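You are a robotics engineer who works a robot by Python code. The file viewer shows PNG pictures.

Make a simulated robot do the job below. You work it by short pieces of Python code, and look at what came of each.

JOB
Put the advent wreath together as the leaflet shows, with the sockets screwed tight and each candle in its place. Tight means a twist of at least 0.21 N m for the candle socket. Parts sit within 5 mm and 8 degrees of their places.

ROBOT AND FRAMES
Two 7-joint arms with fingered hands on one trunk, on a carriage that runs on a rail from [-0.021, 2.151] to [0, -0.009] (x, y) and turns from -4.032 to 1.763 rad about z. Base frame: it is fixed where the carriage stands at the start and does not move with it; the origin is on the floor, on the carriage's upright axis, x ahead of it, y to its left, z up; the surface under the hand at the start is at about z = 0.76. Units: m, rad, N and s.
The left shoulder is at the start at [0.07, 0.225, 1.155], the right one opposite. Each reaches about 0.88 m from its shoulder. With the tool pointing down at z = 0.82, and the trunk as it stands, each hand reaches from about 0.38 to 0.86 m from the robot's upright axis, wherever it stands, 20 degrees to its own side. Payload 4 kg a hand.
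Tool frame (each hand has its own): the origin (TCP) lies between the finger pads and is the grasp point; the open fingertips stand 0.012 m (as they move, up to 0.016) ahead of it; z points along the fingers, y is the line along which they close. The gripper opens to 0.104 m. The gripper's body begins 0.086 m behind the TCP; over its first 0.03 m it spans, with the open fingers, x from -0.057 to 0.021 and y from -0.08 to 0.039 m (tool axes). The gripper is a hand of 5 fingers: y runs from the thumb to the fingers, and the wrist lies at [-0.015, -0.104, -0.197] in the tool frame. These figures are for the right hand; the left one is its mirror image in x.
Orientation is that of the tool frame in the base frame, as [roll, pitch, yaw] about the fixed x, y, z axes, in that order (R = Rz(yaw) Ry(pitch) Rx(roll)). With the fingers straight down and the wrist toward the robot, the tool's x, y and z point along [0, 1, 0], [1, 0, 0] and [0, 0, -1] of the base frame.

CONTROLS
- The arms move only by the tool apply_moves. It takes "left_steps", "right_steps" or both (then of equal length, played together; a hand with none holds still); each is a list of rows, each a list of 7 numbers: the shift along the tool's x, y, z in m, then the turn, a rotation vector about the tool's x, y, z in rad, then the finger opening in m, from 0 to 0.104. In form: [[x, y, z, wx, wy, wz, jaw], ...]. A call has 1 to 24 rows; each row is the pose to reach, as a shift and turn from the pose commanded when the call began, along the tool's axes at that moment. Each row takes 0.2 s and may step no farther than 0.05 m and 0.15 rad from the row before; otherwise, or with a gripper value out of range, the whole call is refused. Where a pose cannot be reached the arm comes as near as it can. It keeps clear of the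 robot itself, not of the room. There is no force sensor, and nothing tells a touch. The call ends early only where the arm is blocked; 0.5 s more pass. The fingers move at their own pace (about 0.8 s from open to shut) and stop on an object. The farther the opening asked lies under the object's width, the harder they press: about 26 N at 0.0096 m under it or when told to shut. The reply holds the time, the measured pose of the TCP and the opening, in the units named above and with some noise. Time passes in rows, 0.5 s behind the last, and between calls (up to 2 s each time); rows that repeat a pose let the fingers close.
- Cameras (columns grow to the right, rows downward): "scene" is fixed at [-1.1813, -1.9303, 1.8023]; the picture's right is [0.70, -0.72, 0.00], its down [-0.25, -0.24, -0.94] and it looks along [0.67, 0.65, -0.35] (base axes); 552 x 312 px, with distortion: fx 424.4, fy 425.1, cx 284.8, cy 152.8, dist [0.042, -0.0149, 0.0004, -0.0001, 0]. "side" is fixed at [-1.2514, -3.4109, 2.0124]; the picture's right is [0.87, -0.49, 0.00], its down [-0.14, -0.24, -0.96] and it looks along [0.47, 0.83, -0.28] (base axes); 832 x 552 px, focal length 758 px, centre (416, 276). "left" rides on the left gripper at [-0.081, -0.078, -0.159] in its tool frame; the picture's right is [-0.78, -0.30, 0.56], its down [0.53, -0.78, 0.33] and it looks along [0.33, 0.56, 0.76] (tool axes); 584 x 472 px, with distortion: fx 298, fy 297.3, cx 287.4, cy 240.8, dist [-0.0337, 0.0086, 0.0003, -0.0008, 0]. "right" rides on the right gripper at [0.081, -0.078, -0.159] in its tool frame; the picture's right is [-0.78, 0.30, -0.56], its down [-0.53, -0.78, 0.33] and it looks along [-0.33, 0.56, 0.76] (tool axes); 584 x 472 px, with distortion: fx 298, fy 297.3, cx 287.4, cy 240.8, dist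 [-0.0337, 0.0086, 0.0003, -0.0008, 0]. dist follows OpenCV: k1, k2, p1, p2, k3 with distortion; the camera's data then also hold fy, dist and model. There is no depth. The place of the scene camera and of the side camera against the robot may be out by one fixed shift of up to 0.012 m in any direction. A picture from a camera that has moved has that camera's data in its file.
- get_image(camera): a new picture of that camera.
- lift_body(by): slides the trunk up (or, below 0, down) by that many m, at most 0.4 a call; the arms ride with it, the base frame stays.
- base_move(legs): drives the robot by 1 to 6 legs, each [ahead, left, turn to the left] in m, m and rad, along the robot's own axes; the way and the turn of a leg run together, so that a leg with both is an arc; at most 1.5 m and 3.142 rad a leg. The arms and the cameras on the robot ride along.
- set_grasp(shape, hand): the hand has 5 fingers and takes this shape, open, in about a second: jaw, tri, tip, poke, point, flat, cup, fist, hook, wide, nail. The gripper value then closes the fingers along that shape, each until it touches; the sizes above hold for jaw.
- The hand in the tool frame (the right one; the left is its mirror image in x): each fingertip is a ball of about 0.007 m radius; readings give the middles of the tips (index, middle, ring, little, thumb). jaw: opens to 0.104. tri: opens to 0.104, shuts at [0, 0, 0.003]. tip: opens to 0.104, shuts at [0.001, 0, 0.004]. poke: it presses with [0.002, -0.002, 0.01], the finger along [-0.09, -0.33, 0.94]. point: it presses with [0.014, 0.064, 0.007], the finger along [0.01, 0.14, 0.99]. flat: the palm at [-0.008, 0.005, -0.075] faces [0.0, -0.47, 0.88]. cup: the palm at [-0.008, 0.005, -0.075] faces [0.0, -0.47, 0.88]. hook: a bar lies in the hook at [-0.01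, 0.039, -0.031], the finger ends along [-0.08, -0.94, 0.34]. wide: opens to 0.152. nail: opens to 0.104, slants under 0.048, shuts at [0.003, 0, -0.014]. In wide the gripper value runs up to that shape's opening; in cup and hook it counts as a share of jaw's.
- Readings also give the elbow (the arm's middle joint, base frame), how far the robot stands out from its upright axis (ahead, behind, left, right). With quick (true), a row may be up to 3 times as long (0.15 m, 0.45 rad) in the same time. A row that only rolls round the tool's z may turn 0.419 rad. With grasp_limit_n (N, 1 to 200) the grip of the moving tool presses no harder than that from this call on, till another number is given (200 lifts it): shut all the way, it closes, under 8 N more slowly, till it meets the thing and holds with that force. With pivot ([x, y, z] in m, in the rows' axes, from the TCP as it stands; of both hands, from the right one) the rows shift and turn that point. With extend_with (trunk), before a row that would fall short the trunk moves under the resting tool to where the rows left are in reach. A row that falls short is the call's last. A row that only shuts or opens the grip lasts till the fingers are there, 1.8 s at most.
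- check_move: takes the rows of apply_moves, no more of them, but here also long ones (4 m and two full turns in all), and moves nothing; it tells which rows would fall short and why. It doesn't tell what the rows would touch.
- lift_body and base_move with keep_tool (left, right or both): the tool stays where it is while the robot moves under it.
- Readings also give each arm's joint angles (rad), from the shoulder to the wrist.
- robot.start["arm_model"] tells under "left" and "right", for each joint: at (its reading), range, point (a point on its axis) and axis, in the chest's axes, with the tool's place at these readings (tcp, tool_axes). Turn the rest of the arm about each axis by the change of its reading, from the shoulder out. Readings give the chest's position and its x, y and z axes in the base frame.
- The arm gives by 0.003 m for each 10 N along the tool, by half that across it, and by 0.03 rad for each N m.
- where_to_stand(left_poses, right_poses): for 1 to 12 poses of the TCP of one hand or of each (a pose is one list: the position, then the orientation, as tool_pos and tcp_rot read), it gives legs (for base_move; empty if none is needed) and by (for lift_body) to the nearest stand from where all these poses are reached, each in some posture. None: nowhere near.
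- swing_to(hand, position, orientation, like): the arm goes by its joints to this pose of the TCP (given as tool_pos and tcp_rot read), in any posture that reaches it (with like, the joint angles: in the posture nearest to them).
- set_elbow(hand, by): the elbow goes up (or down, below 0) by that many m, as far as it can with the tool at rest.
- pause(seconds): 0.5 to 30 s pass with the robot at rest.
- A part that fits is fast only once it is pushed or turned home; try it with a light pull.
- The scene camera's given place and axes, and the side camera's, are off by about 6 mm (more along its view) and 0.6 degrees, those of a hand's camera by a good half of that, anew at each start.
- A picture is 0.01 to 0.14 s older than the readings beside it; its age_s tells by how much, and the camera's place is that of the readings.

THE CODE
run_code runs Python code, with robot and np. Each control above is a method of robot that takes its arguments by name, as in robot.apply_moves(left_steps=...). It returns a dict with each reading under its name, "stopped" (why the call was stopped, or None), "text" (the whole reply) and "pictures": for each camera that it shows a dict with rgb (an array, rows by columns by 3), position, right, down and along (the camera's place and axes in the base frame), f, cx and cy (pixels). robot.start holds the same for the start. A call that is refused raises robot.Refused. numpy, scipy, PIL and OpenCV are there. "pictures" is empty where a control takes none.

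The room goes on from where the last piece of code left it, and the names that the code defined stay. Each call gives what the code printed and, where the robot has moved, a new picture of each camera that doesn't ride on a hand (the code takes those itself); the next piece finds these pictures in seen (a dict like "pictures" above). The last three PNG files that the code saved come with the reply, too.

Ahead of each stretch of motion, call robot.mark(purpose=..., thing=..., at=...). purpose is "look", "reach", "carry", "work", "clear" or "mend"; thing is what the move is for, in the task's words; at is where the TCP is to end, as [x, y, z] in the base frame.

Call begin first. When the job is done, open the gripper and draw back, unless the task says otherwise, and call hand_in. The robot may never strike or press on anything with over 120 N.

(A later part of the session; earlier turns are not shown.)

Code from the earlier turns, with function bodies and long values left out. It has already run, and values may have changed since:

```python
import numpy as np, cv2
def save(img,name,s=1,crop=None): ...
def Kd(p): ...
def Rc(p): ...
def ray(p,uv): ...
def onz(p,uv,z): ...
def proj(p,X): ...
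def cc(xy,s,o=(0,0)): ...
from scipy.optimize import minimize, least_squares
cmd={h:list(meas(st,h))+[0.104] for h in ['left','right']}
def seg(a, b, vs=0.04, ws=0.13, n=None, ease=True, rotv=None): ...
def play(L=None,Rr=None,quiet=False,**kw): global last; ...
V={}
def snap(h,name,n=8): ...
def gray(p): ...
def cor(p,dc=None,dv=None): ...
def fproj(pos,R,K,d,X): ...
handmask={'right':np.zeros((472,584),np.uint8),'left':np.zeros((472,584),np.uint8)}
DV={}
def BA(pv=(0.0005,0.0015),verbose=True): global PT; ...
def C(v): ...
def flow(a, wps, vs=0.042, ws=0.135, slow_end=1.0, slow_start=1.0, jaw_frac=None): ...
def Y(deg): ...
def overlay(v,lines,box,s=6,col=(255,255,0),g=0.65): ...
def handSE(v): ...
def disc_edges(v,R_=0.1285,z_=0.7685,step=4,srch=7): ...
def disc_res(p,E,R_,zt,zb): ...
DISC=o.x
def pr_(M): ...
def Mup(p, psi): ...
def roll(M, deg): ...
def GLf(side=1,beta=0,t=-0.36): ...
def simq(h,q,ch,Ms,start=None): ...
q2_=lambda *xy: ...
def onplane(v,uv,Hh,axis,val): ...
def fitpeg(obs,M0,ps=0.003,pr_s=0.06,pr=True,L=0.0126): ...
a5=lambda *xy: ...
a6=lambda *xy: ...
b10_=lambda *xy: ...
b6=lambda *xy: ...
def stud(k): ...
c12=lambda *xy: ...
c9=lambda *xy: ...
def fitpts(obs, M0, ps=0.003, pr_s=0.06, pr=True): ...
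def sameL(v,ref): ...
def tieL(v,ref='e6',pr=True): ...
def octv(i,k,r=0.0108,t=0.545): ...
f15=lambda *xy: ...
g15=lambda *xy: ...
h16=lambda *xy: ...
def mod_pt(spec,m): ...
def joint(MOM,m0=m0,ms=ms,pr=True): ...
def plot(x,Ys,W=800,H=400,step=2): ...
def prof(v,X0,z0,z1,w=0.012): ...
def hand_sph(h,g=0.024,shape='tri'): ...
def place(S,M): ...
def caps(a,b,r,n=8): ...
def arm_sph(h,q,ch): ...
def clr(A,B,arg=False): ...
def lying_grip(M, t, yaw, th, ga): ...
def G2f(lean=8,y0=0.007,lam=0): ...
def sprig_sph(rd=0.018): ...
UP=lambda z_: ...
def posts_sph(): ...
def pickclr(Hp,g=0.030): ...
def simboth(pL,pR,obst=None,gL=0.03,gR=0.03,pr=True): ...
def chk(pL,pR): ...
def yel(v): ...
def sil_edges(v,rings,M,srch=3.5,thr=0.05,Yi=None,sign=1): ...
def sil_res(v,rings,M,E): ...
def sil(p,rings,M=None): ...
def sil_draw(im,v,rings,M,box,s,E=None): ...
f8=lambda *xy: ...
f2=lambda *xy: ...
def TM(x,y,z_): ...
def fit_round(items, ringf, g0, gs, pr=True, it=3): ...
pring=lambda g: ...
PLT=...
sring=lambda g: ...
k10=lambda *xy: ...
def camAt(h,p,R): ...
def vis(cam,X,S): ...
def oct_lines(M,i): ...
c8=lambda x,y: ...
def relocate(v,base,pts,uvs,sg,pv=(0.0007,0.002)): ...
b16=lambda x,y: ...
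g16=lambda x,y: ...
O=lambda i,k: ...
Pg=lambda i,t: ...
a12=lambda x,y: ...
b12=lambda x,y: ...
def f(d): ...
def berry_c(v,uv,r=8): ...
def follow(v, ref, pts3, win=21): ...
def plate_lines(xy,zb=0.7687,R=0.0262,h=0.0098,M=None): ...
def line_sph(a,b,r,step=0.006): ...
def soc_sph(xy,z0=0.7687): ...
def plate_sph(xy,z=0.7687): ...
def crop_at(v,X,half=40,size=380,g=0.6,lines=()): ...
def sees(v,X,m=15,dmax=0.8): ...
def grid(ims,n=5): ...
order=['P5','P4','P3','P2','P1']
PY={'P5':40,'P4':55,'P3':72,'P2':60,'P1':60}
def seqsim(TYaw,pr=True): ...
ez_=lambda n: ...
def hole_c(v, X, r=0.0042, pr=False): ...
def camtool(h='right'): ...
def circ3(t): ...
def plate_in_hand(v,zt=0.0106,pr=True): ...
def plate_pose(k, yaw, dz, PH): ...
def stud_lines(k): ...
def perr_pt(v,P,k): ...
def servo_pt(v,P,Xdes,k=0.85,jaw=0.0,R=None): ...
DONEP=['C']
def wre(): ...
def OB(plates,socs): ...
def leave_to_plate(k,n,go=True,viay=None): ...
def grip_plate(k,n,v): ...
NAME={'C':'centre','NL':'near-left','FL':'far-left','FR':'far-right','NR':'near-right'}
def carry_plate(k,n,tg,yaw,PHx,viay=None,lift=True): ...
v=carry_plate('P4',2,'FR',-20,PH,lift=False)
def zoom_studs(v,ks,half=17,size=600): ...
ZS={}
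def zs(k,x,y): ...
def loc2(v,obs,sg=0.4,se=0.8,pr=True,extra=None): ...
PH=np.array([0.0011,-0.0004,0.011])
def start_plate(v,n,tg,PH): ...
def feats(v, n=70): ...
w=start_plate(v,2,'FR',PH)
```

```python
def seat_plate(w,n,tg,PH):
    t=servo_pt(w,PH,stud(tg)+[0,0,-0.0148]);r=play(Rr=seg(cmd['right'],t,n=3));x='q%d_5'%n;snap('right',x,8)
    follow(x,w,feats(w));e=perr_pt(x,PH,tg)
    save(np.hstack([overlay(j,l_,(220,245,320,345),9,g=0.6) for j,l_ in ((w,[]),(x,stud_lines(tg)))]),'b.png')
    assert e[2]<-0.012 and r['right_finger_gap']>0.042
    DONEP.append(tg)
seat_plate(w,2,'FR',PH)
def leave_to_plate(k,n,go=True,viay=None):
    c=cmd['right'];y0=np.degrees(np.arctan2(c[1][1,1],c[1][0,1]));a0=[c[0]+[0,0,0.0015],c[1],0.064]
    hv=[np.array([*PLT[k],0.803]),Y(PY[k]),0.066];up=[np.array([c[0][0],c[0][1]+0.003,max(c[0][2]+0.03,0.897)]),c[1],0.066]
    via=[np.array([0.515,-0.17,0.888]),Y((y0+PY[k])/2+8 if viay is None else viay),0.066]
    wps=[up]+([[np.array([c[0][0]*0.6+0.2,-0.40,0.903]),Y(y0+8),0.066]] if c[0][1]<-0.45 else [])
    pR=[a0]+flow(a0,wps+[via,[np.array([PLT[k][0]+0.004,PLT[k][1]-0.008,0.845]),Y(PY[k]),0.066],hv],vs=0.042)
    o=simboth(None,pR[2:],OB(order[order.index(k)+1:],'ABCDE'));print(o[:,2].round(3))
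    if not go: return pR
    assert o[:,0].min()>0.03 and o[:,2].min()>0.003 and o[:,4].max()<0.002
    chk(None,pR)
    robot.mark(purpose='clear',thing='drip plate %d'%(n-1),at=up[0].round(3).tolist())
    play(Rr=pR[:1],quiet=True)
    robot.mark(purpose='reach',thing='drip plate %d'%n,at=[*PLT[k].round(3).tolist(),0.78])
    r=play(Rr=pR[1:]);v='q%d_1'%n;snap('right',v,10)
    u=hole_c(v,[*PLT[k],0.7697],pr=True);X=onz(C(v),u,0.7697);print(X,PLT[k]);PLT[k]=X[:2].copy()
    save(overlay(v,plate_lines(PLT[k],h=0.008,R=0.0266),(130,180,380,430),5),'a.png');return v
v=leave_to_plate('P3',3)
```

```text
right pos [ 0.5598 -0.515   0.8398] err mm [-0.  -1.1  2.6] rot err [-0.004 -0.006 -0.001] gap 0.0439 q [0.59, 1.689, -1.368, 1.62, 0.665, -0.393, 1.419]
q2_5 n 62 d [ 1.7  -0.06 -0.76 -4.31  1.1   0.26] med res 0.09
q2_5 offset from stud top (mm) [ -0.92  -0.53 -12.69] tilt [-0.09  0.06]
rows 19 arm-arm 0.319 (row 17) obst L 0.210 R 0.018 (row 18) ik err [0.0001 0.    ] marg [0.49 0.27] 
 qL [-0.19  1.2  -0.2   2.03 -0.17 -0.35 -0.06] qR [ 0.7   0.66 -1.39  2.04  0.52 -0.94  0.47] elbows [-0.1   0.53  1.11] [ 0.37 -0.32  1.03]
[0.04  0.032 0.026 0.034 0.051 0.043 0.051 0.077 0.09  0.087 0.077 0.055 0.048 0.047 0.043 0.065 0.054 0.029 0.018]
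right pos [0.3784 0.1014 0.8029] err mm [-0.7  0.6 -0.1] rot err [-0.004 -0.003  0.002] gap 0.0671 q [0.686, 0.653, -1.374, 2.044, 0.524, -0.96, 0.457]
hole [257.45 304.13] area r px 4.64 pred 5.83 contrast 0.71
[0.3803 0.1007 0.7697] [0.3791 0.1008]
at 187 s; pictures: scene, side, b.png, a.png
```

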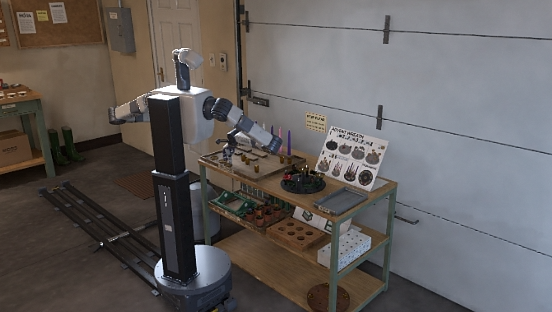

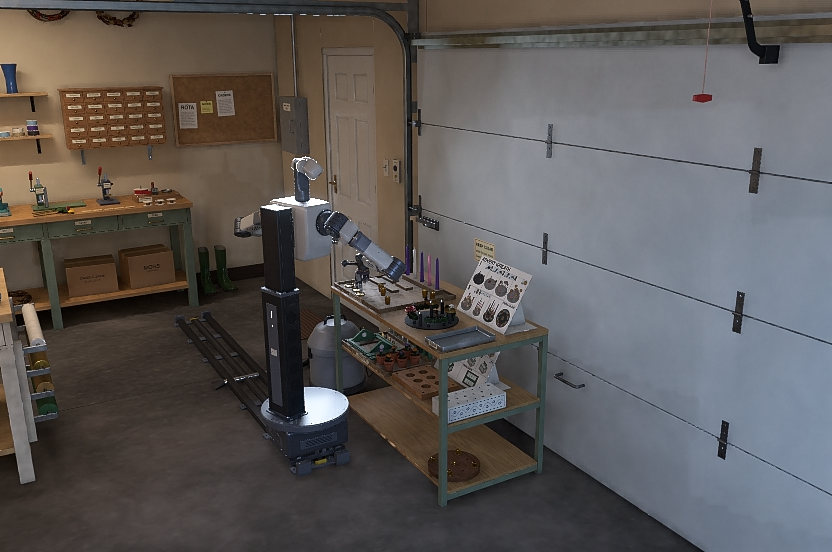

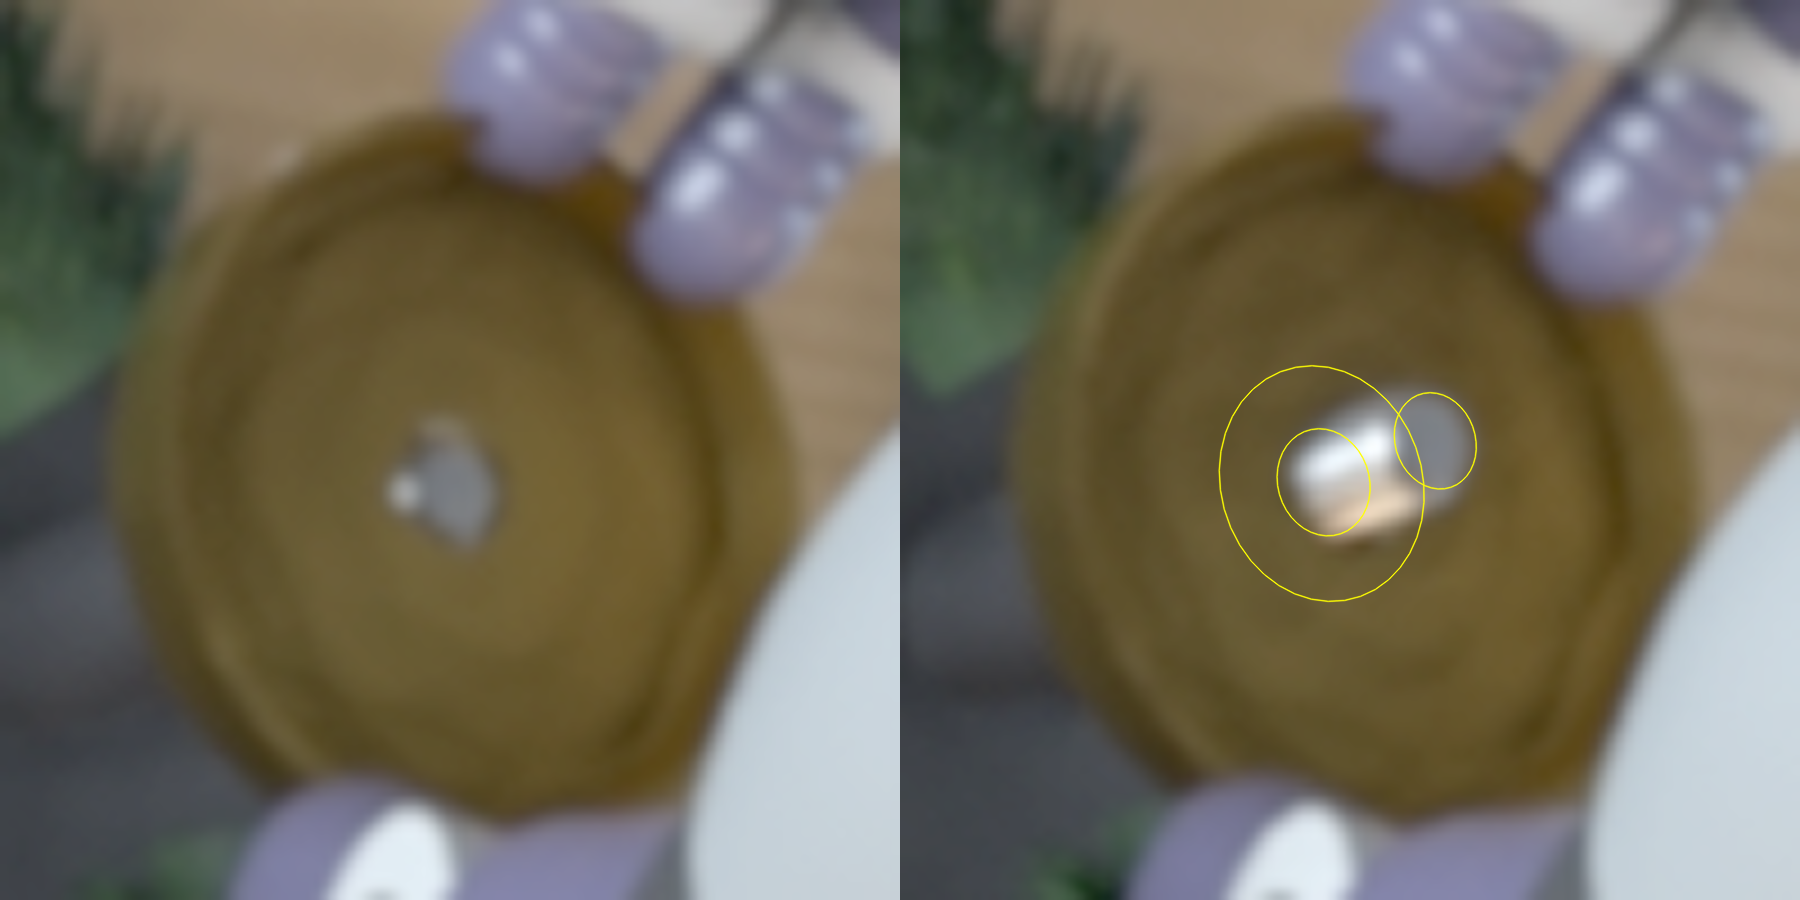

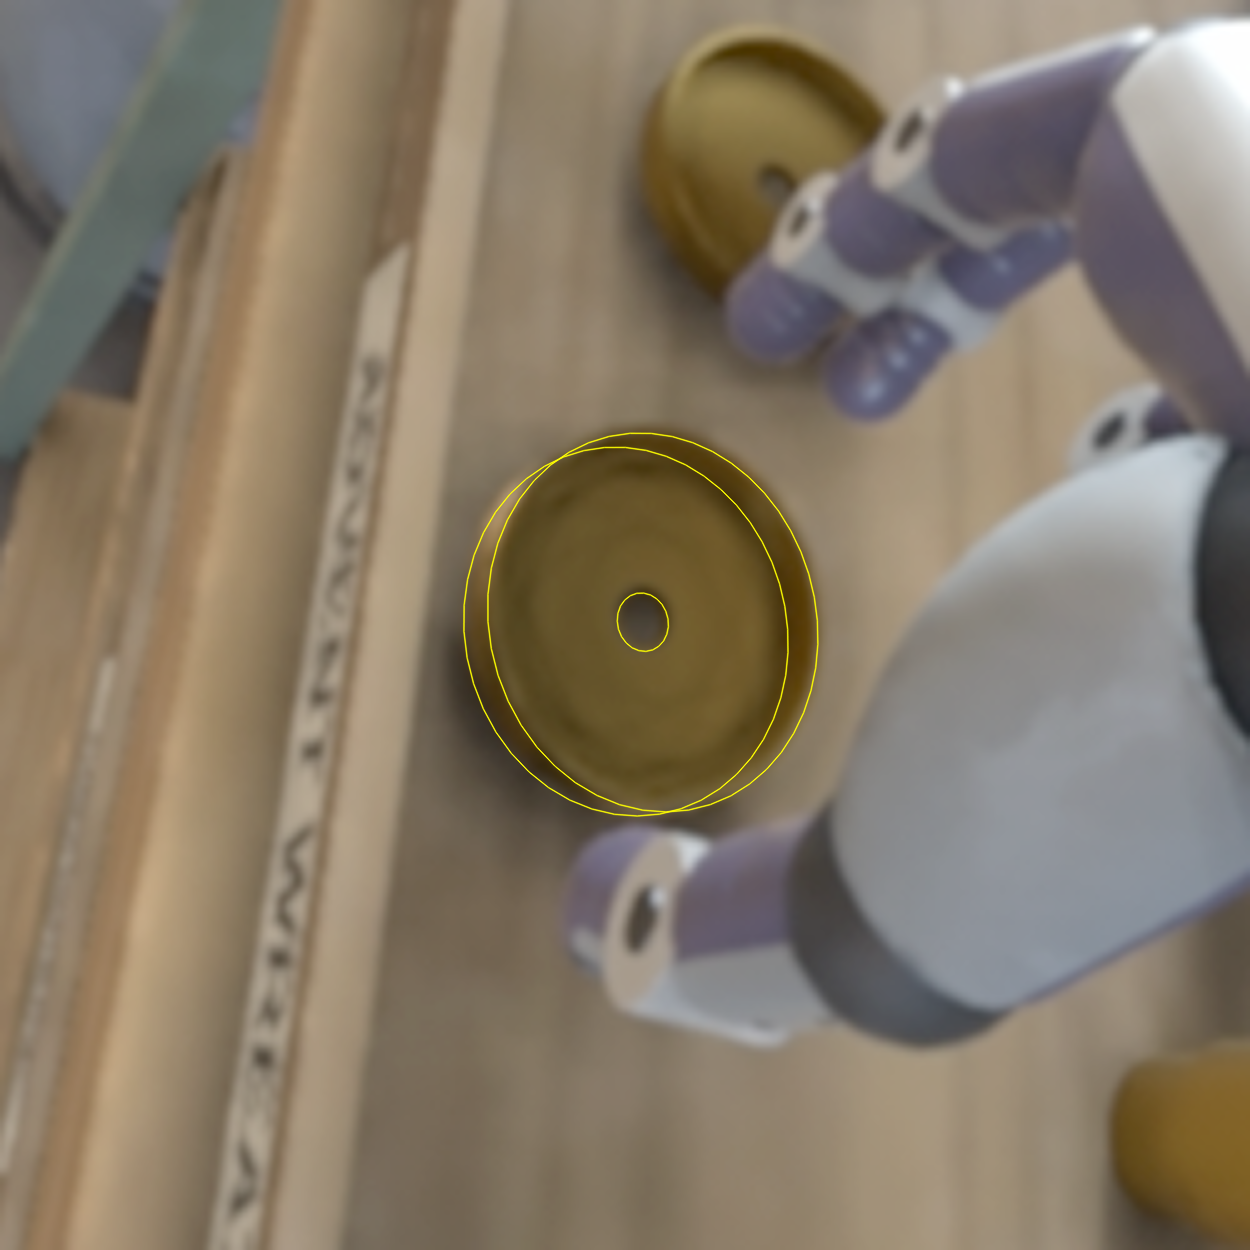

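```python
def grip_plate(k,n,v):
    Hn=handSE(v);c=cmd['right'];off=0.5*(c[0]-Hn[:3,3])
    g=[np.array([*PLT[k],0.7785])+Y(PY[k])@[0,0.0005,0]+off*[1,1,0.6],c[1],0.062]
    robot.mark(purpose='reach',thing='drip plate %d'%n,at=g[0].round(3).tolist())
    r=play(Rr=seg(c,g,n=3)+[[g[0],g[1],0.0]]*2,grasp_limit_n=10);print(r['right_fingertips'])
    w='q%d_2'%n;snap('right',w,6);X=plate_in_hand(w);zz=(r['right_tool_pos'][2]+handSE(w)[2,3])/2;print('z',zz)
    save(np.hstack([overlay(v_,[],(215,240,325,350),8,g=0.6) for v_ in ('q2_2',w)]),'b.png')
    assert zz<0.7816 and 0.043<r['right_finger_gap']<0.056 and np.abs(X[:2]).max()<0.003
    return zz-0.7698
zt=grip_plate('P3',3,v)
PH=np.array([0.0008,-0.0004,zt])
v=carry_plate('P3',3,'FL',0,PH)
save(zoom_studs(v,[k for k in NAME if sees(v,stud(k),m=8)][:3]),'c.png');print(ZS)
```

```text
right pos [0.3803 0.1024 0.781 ] err mm [-0.4  0.9  2.3] rot err [ 0.002 -0.004 -0.   ] gap 0.0502 q [0.674, 0.644, -1.403, 1.986, 0.494, -0.897, 0.461]
[[0.0091, 0.031, 0.0037], [-0.0081, 0.0302, 0.0036], [-0.0262, -0.0082, -0.055], [-0.0355, -0.0078, -0.0615], [-0.0004, -0.0361, 0.0031]]
hole uv [268.8  301.38] in hand [ 1.03 -2.42 10.6 ] tip circle [ 2.03 -2.22] 33.97
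z 0.7803229982091267
rows 19 arm-arm 0.324 (row 2) obst L 0.210 R 0.012 (row 18) ik err [0.0001 0.0001] marg [0.48 0.28] 
 qL [-0.2   1.2  -0.19  2.03 -0.17 -0.35 -0.05] qR [ 0.67  1.56 -1.22  1.76  0.8  -0.55  1.01] elbows [-0.1   0.54  1.11] [ 0.25 -0.51  1.22]
[0.009 0.009 0.016 0.044 0.061 0.049 0.052 0.055 0.049 0.056 0.073 0.085 0.074 0.048 0.033 0.033 0.035 0.022 0.014]
right pos [ 0.6018 -0.3772  0.8579] err mm [-1.  -2.5  1.4] rot err [-0.005  0.003  0.001] gap 0.0447 q [0.621, 1.562, -1.175, 1.761, 0.812, -0.55, 0.998]
q3_3 dv [-0.29 -0.46 -0.05  1.16 -1.02  1.01] res [] edge 24 0.12
hole uv [267.66 300.65] in hand [ 2.02 -2.41 10.52] tip circle [ 0.16 -2.12] 31.28
q3_3 offset from stud top (mm) [-0.67 -1.52  6.42] tilt [ 0.02 -0.29]
{'FL': ((240, 279), 15.0, 0), 'FR': ((366, 410), 16.666666666666668, 600)}
at 193 s; pictures: scene, side, b.png, a.png, c.png
```

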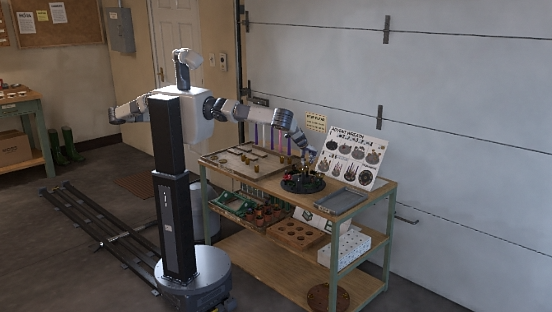

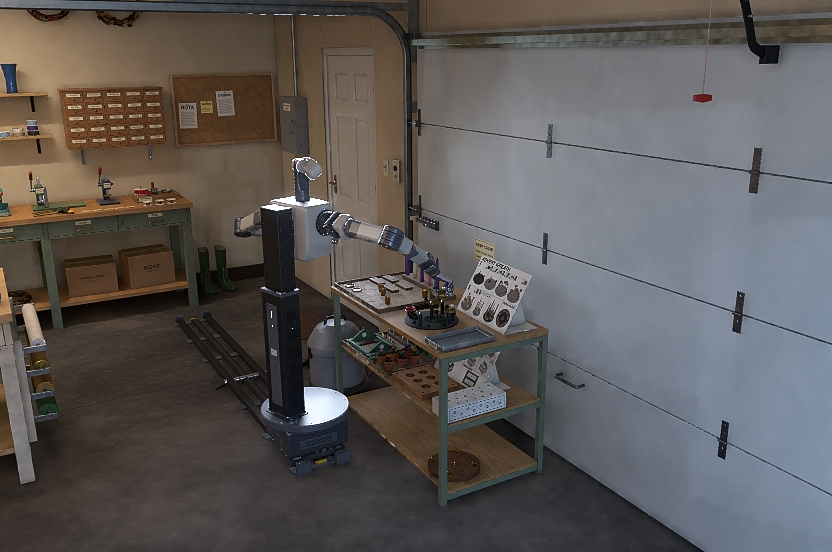

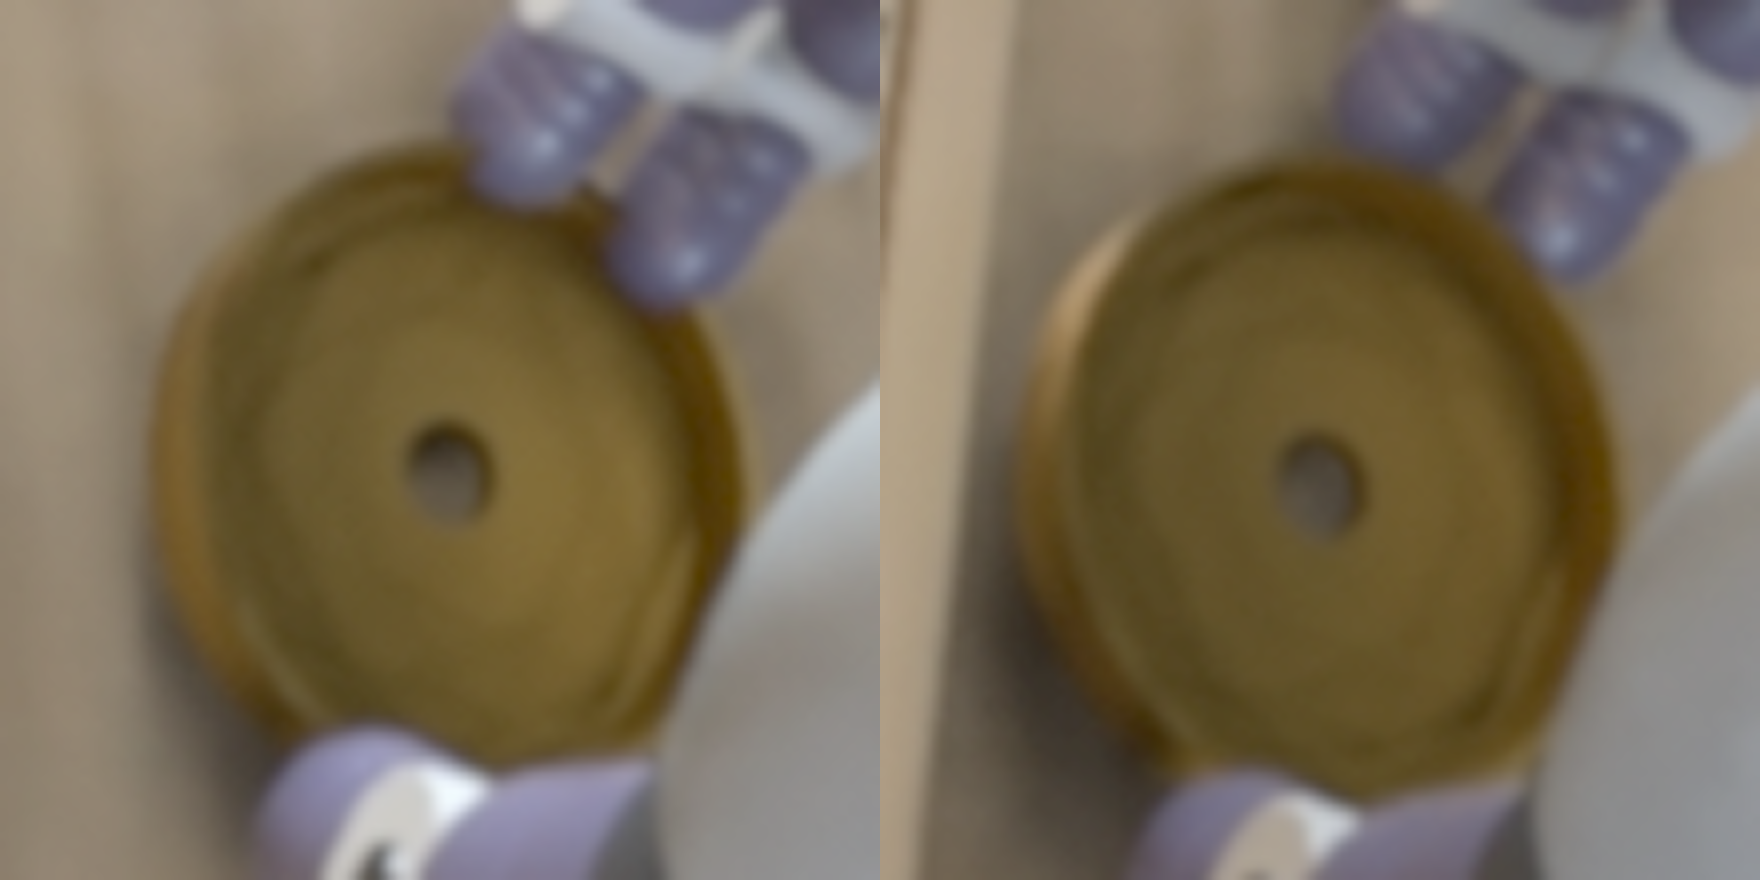

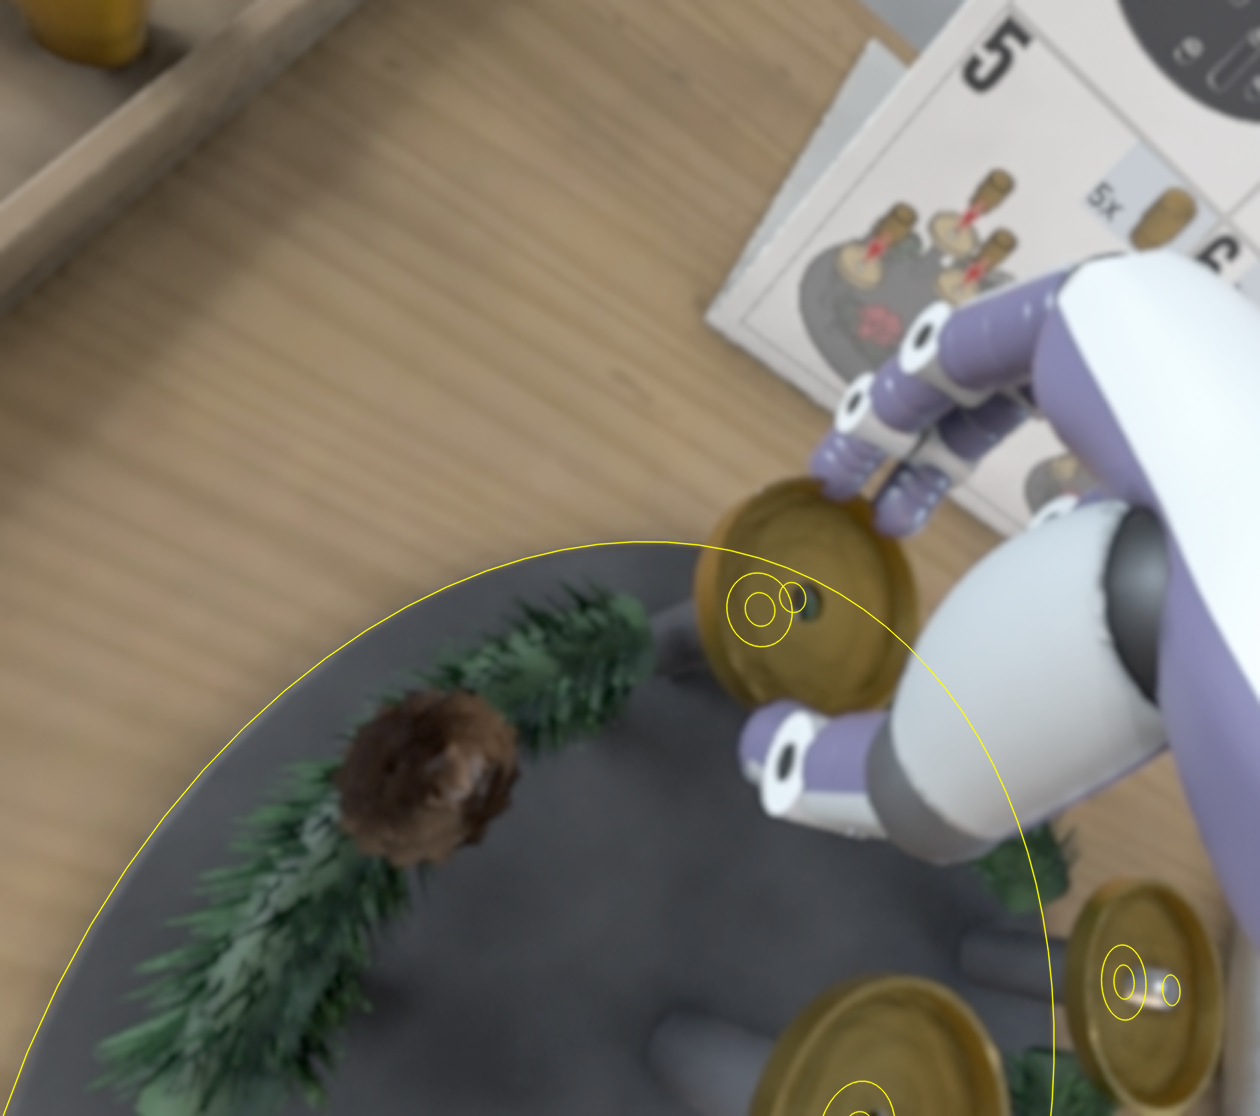

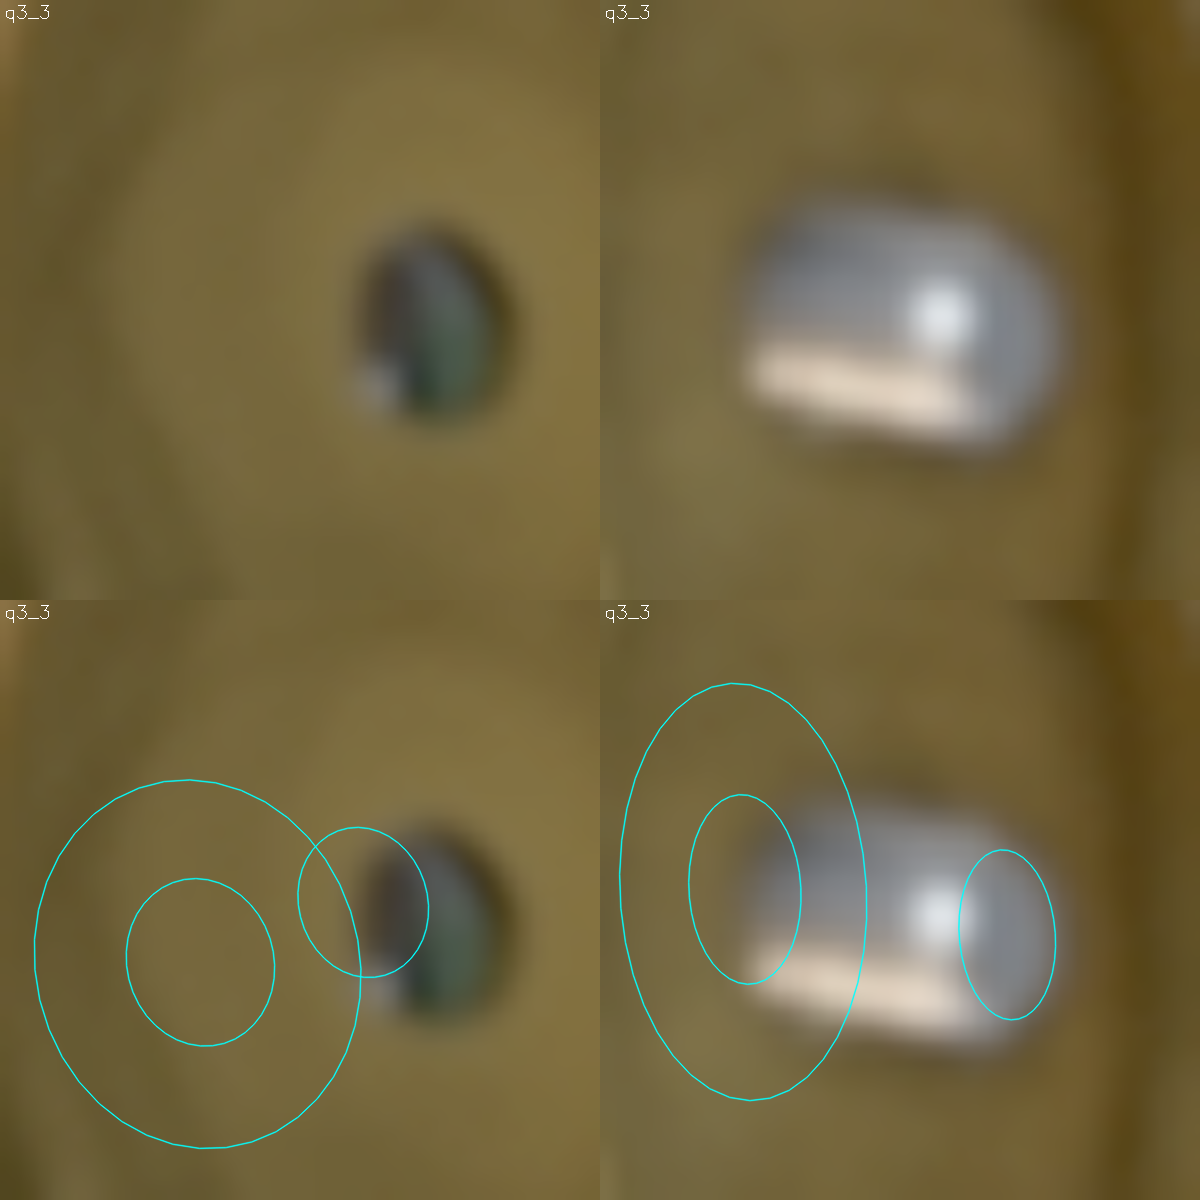

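```python
PH=onz(camtool(),(267.3,300.7),0.011);print(PH);perr_pt(v,PH,'FL')
w=start_plate(v,3,'FL',PH)
```

```text
[ 0.002  -0.0024  0.011 ]
q3_3 offset from stud top (mm) [-2.63 -0.29  5.94] tilt [ 0.02 -0.29]
[ 0.0026  0.0001 -0.0028]
right pos [ 0.6061 -0.3752  0.8529] err mm [ 0.7 -0.6  4.7] rot err [-0.005 -0.004  0.   ] gap 0.0446 q [0.616, 1.541, -1.173, 1.742, 0.796, -0.545, 1.005]
q3_4 n 59 d [ 0.51  0.78 -0.35 -1.92  1.92 -3.14] med res 0.09
q3_4 offset from stud top (mm) [1.08 0.83 0.56] tilt [ 0.25 -0.32]
at 194 s; pictures: scene, side, b.png
```

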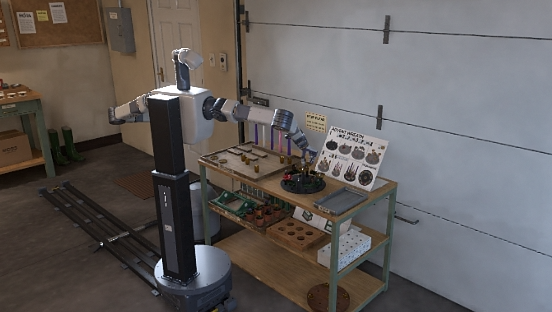

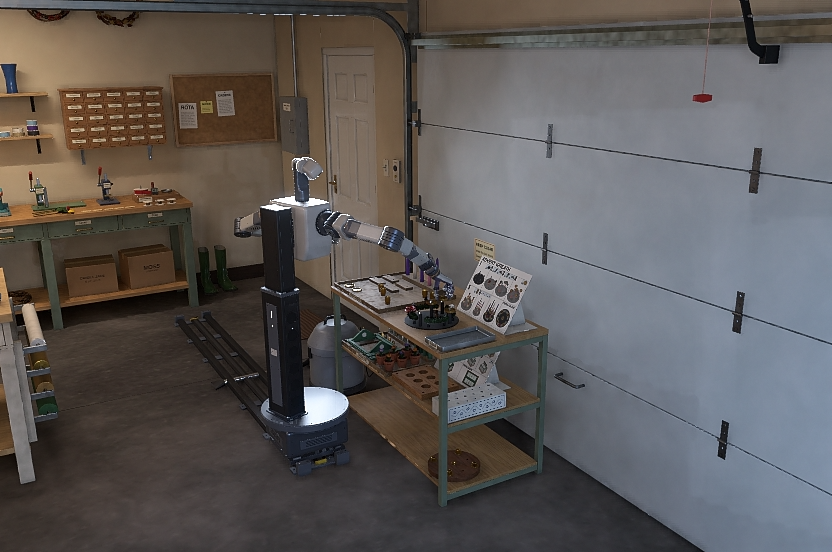

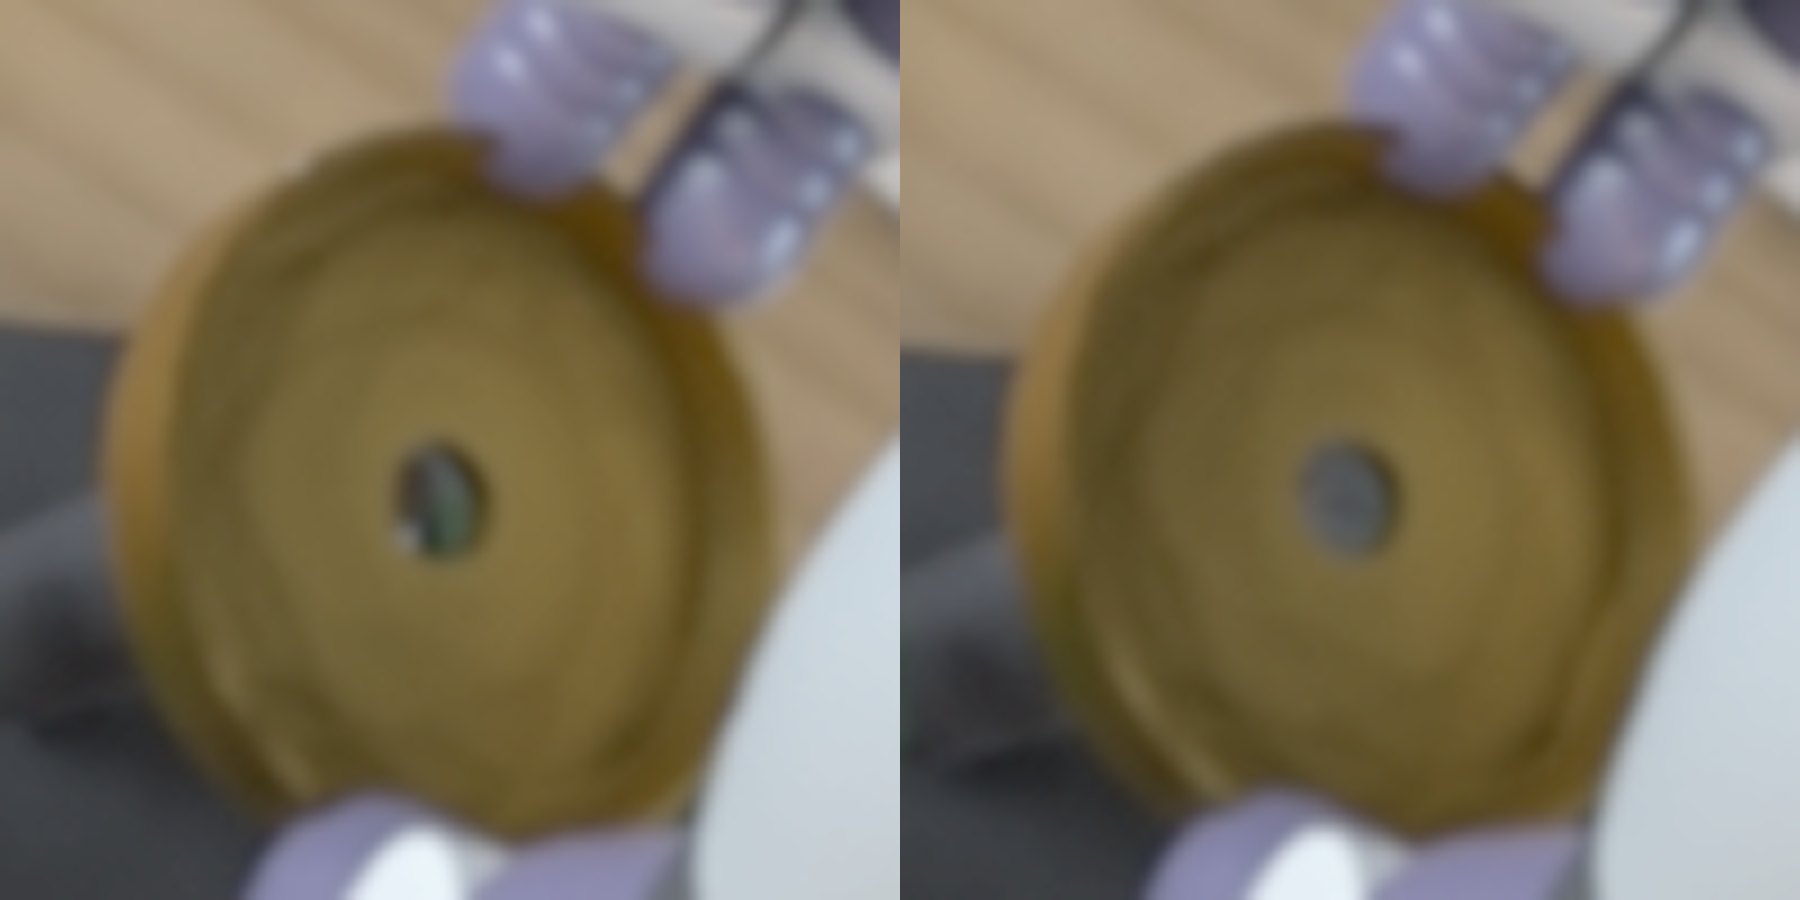

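```python
c=cmd['right'];a=[c[0]+[-0.0011,-0.0009,0.0028],c[1],0.0];b=[a[0]+[0,0,-0.0028],c[1],0.0]
robot.mark(purpose='carry',thing='drip plate 3 onto the far-left stud',at=(b[0]+[0,0,-0.011]).round(3).tolist())
r=play(Rr=[a,a,b]);snap('right','q3_4b',10);follow('q3_4b',w,feats(w));perr_pt('q3_4b',PH,'FL')
save(np.hstack([overlay(j,[],(220,245,320,345),9,g=0.6) for j in (w,'q3_4b')]),'b.png')
```

```text
right pos [ 0.6038 -0.3761  0.8489] err mm [-0.5 -0.6  0.7] rot err [-0.007 -0.001  0.002] gap 0.0443 q [0.611, 1.543, -1.178, 1.745, 0.782, -0.541, 1.019]
q3_4b n 63 d [-0.66 -0.48  0.58  1.47  0.51  1.37] med res 0.06
q3_4b offset from stud top (mm) [-1.15  0.38 -3.27] tilt [ 0.04 -0.39]
at 195 s; pictures: scene, side, b.png
```

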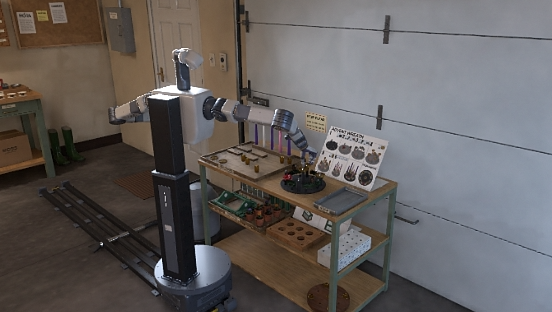

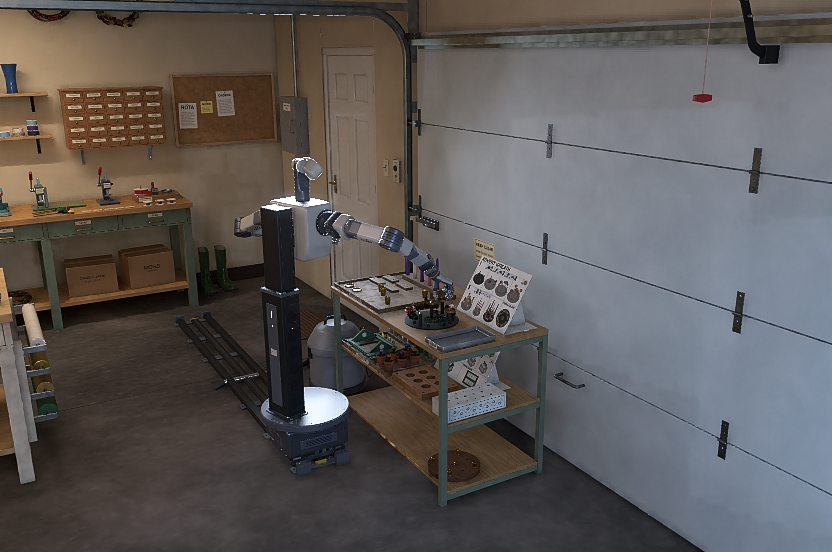

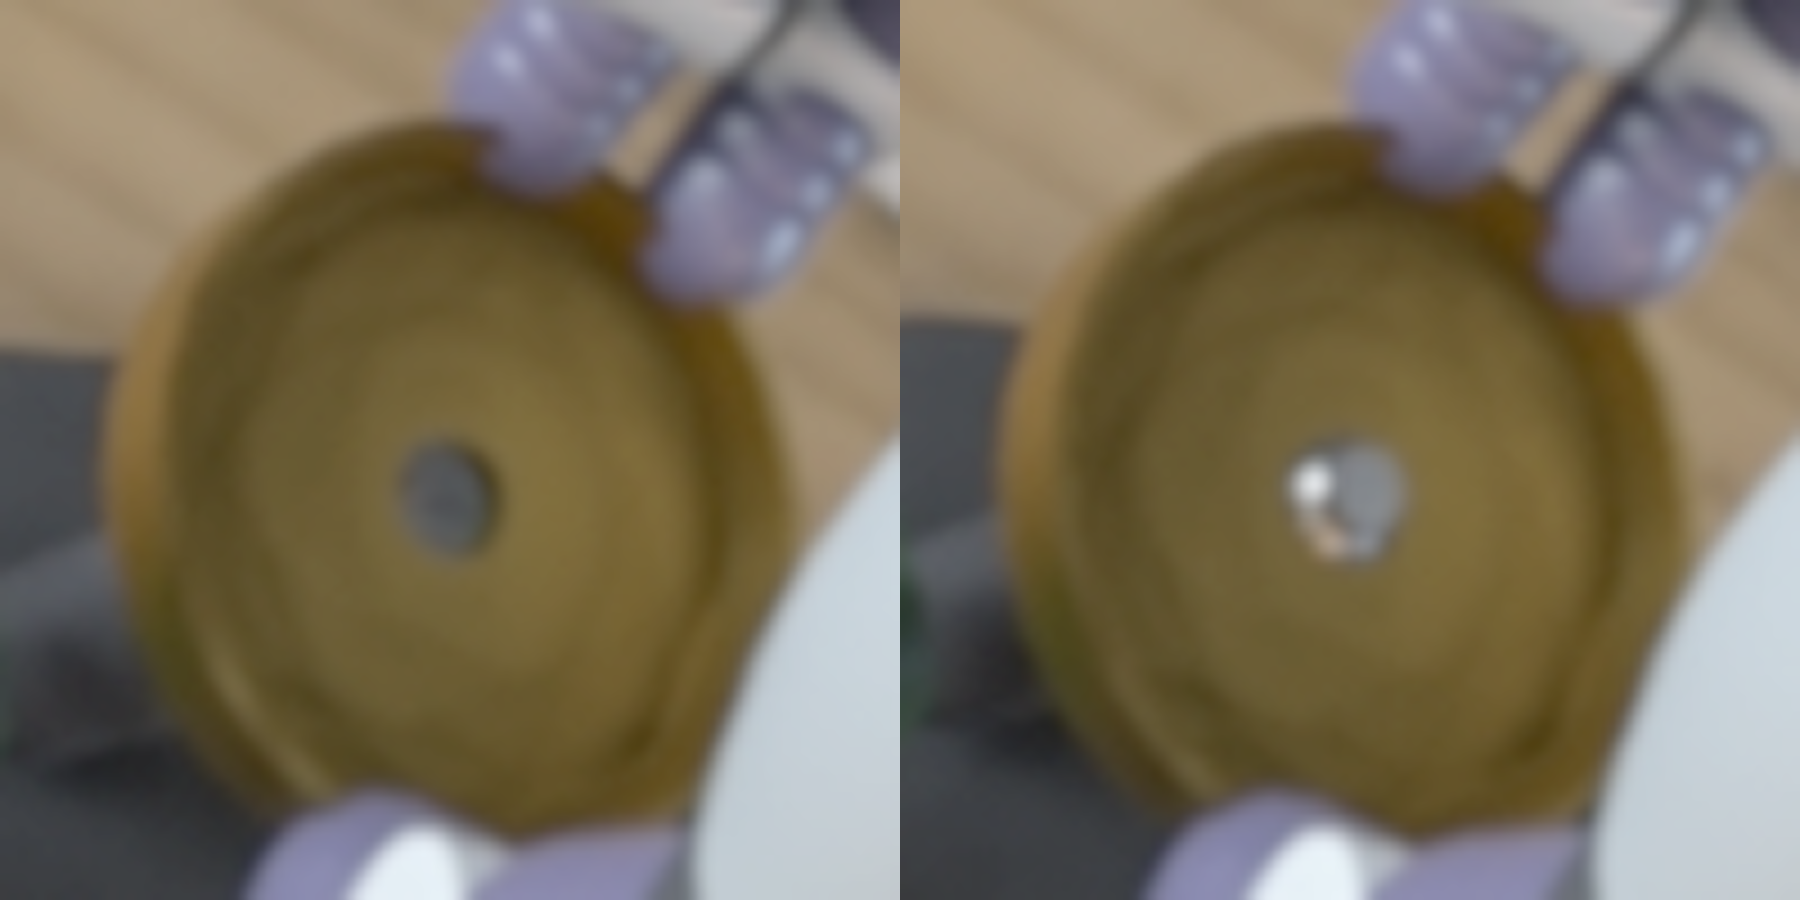

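```python
PH2=PH+Y(0).T@np.array([0.0007,-0.0002,0])
seat_plate('q3_4b',3,'FL',PH2)
v=leave_to_plate('P2',4)
```

```text
right pos [ 0.6045 -0.3751  0.8402] err mm [-0.1  0.5  3.4] rot err [-0.006 -0.002  0.003] gap 0.0443 q [0.6, 1.52, -1.183, 1.723, 0.756, -0.527, 1.037]
q3_5 n 59 d [ 0.52  0.66  0.82  0.45 -1.72  0.92] med res 0.09
q3_5 offset from stud top (mm) [  0.36   0.78 -13.29] tilt [ 0.17 -0.35]
rows 17 arm-arm 0.248 (row 15) obst L 0.210 R 0.028 (row 16) ik err [0.0002 0.    ] marg [0.48 0.3 ] 
 qL [-0.19  1.2  -0.2   2.03 -0.17 -0.35 -0.05] qR [ 0.72  0.4  -1.36  1.86  0.39 -1.1   0.69] elbows [-0.1   0.54  1.11] [ 0.37 -0.24  1.  ]
[0.04  0.039 0.035 0.051 0.077 0.09  0.087 0.066 0.053 0.053 0.042 0.048 0.048 0.069 0.06  0.038 0.028]
right pos [0.3989 0.1777 0.8056] err mm [ 0.8 -1.4  2.6] rot err [-0.006  0.001  0.003] gap 0.0646 q [0.75, 0.405, -1.391, 1.866, 0.403, -1.105, 0.716]
hole [252.85 303.31] area r px 5.08 pred 5.74 contrast 0.66
[0.3987 0.1787 0.7697] [0.3981 0.1791]
at 201 s; pictures: scene, side, b.png, a.png
```

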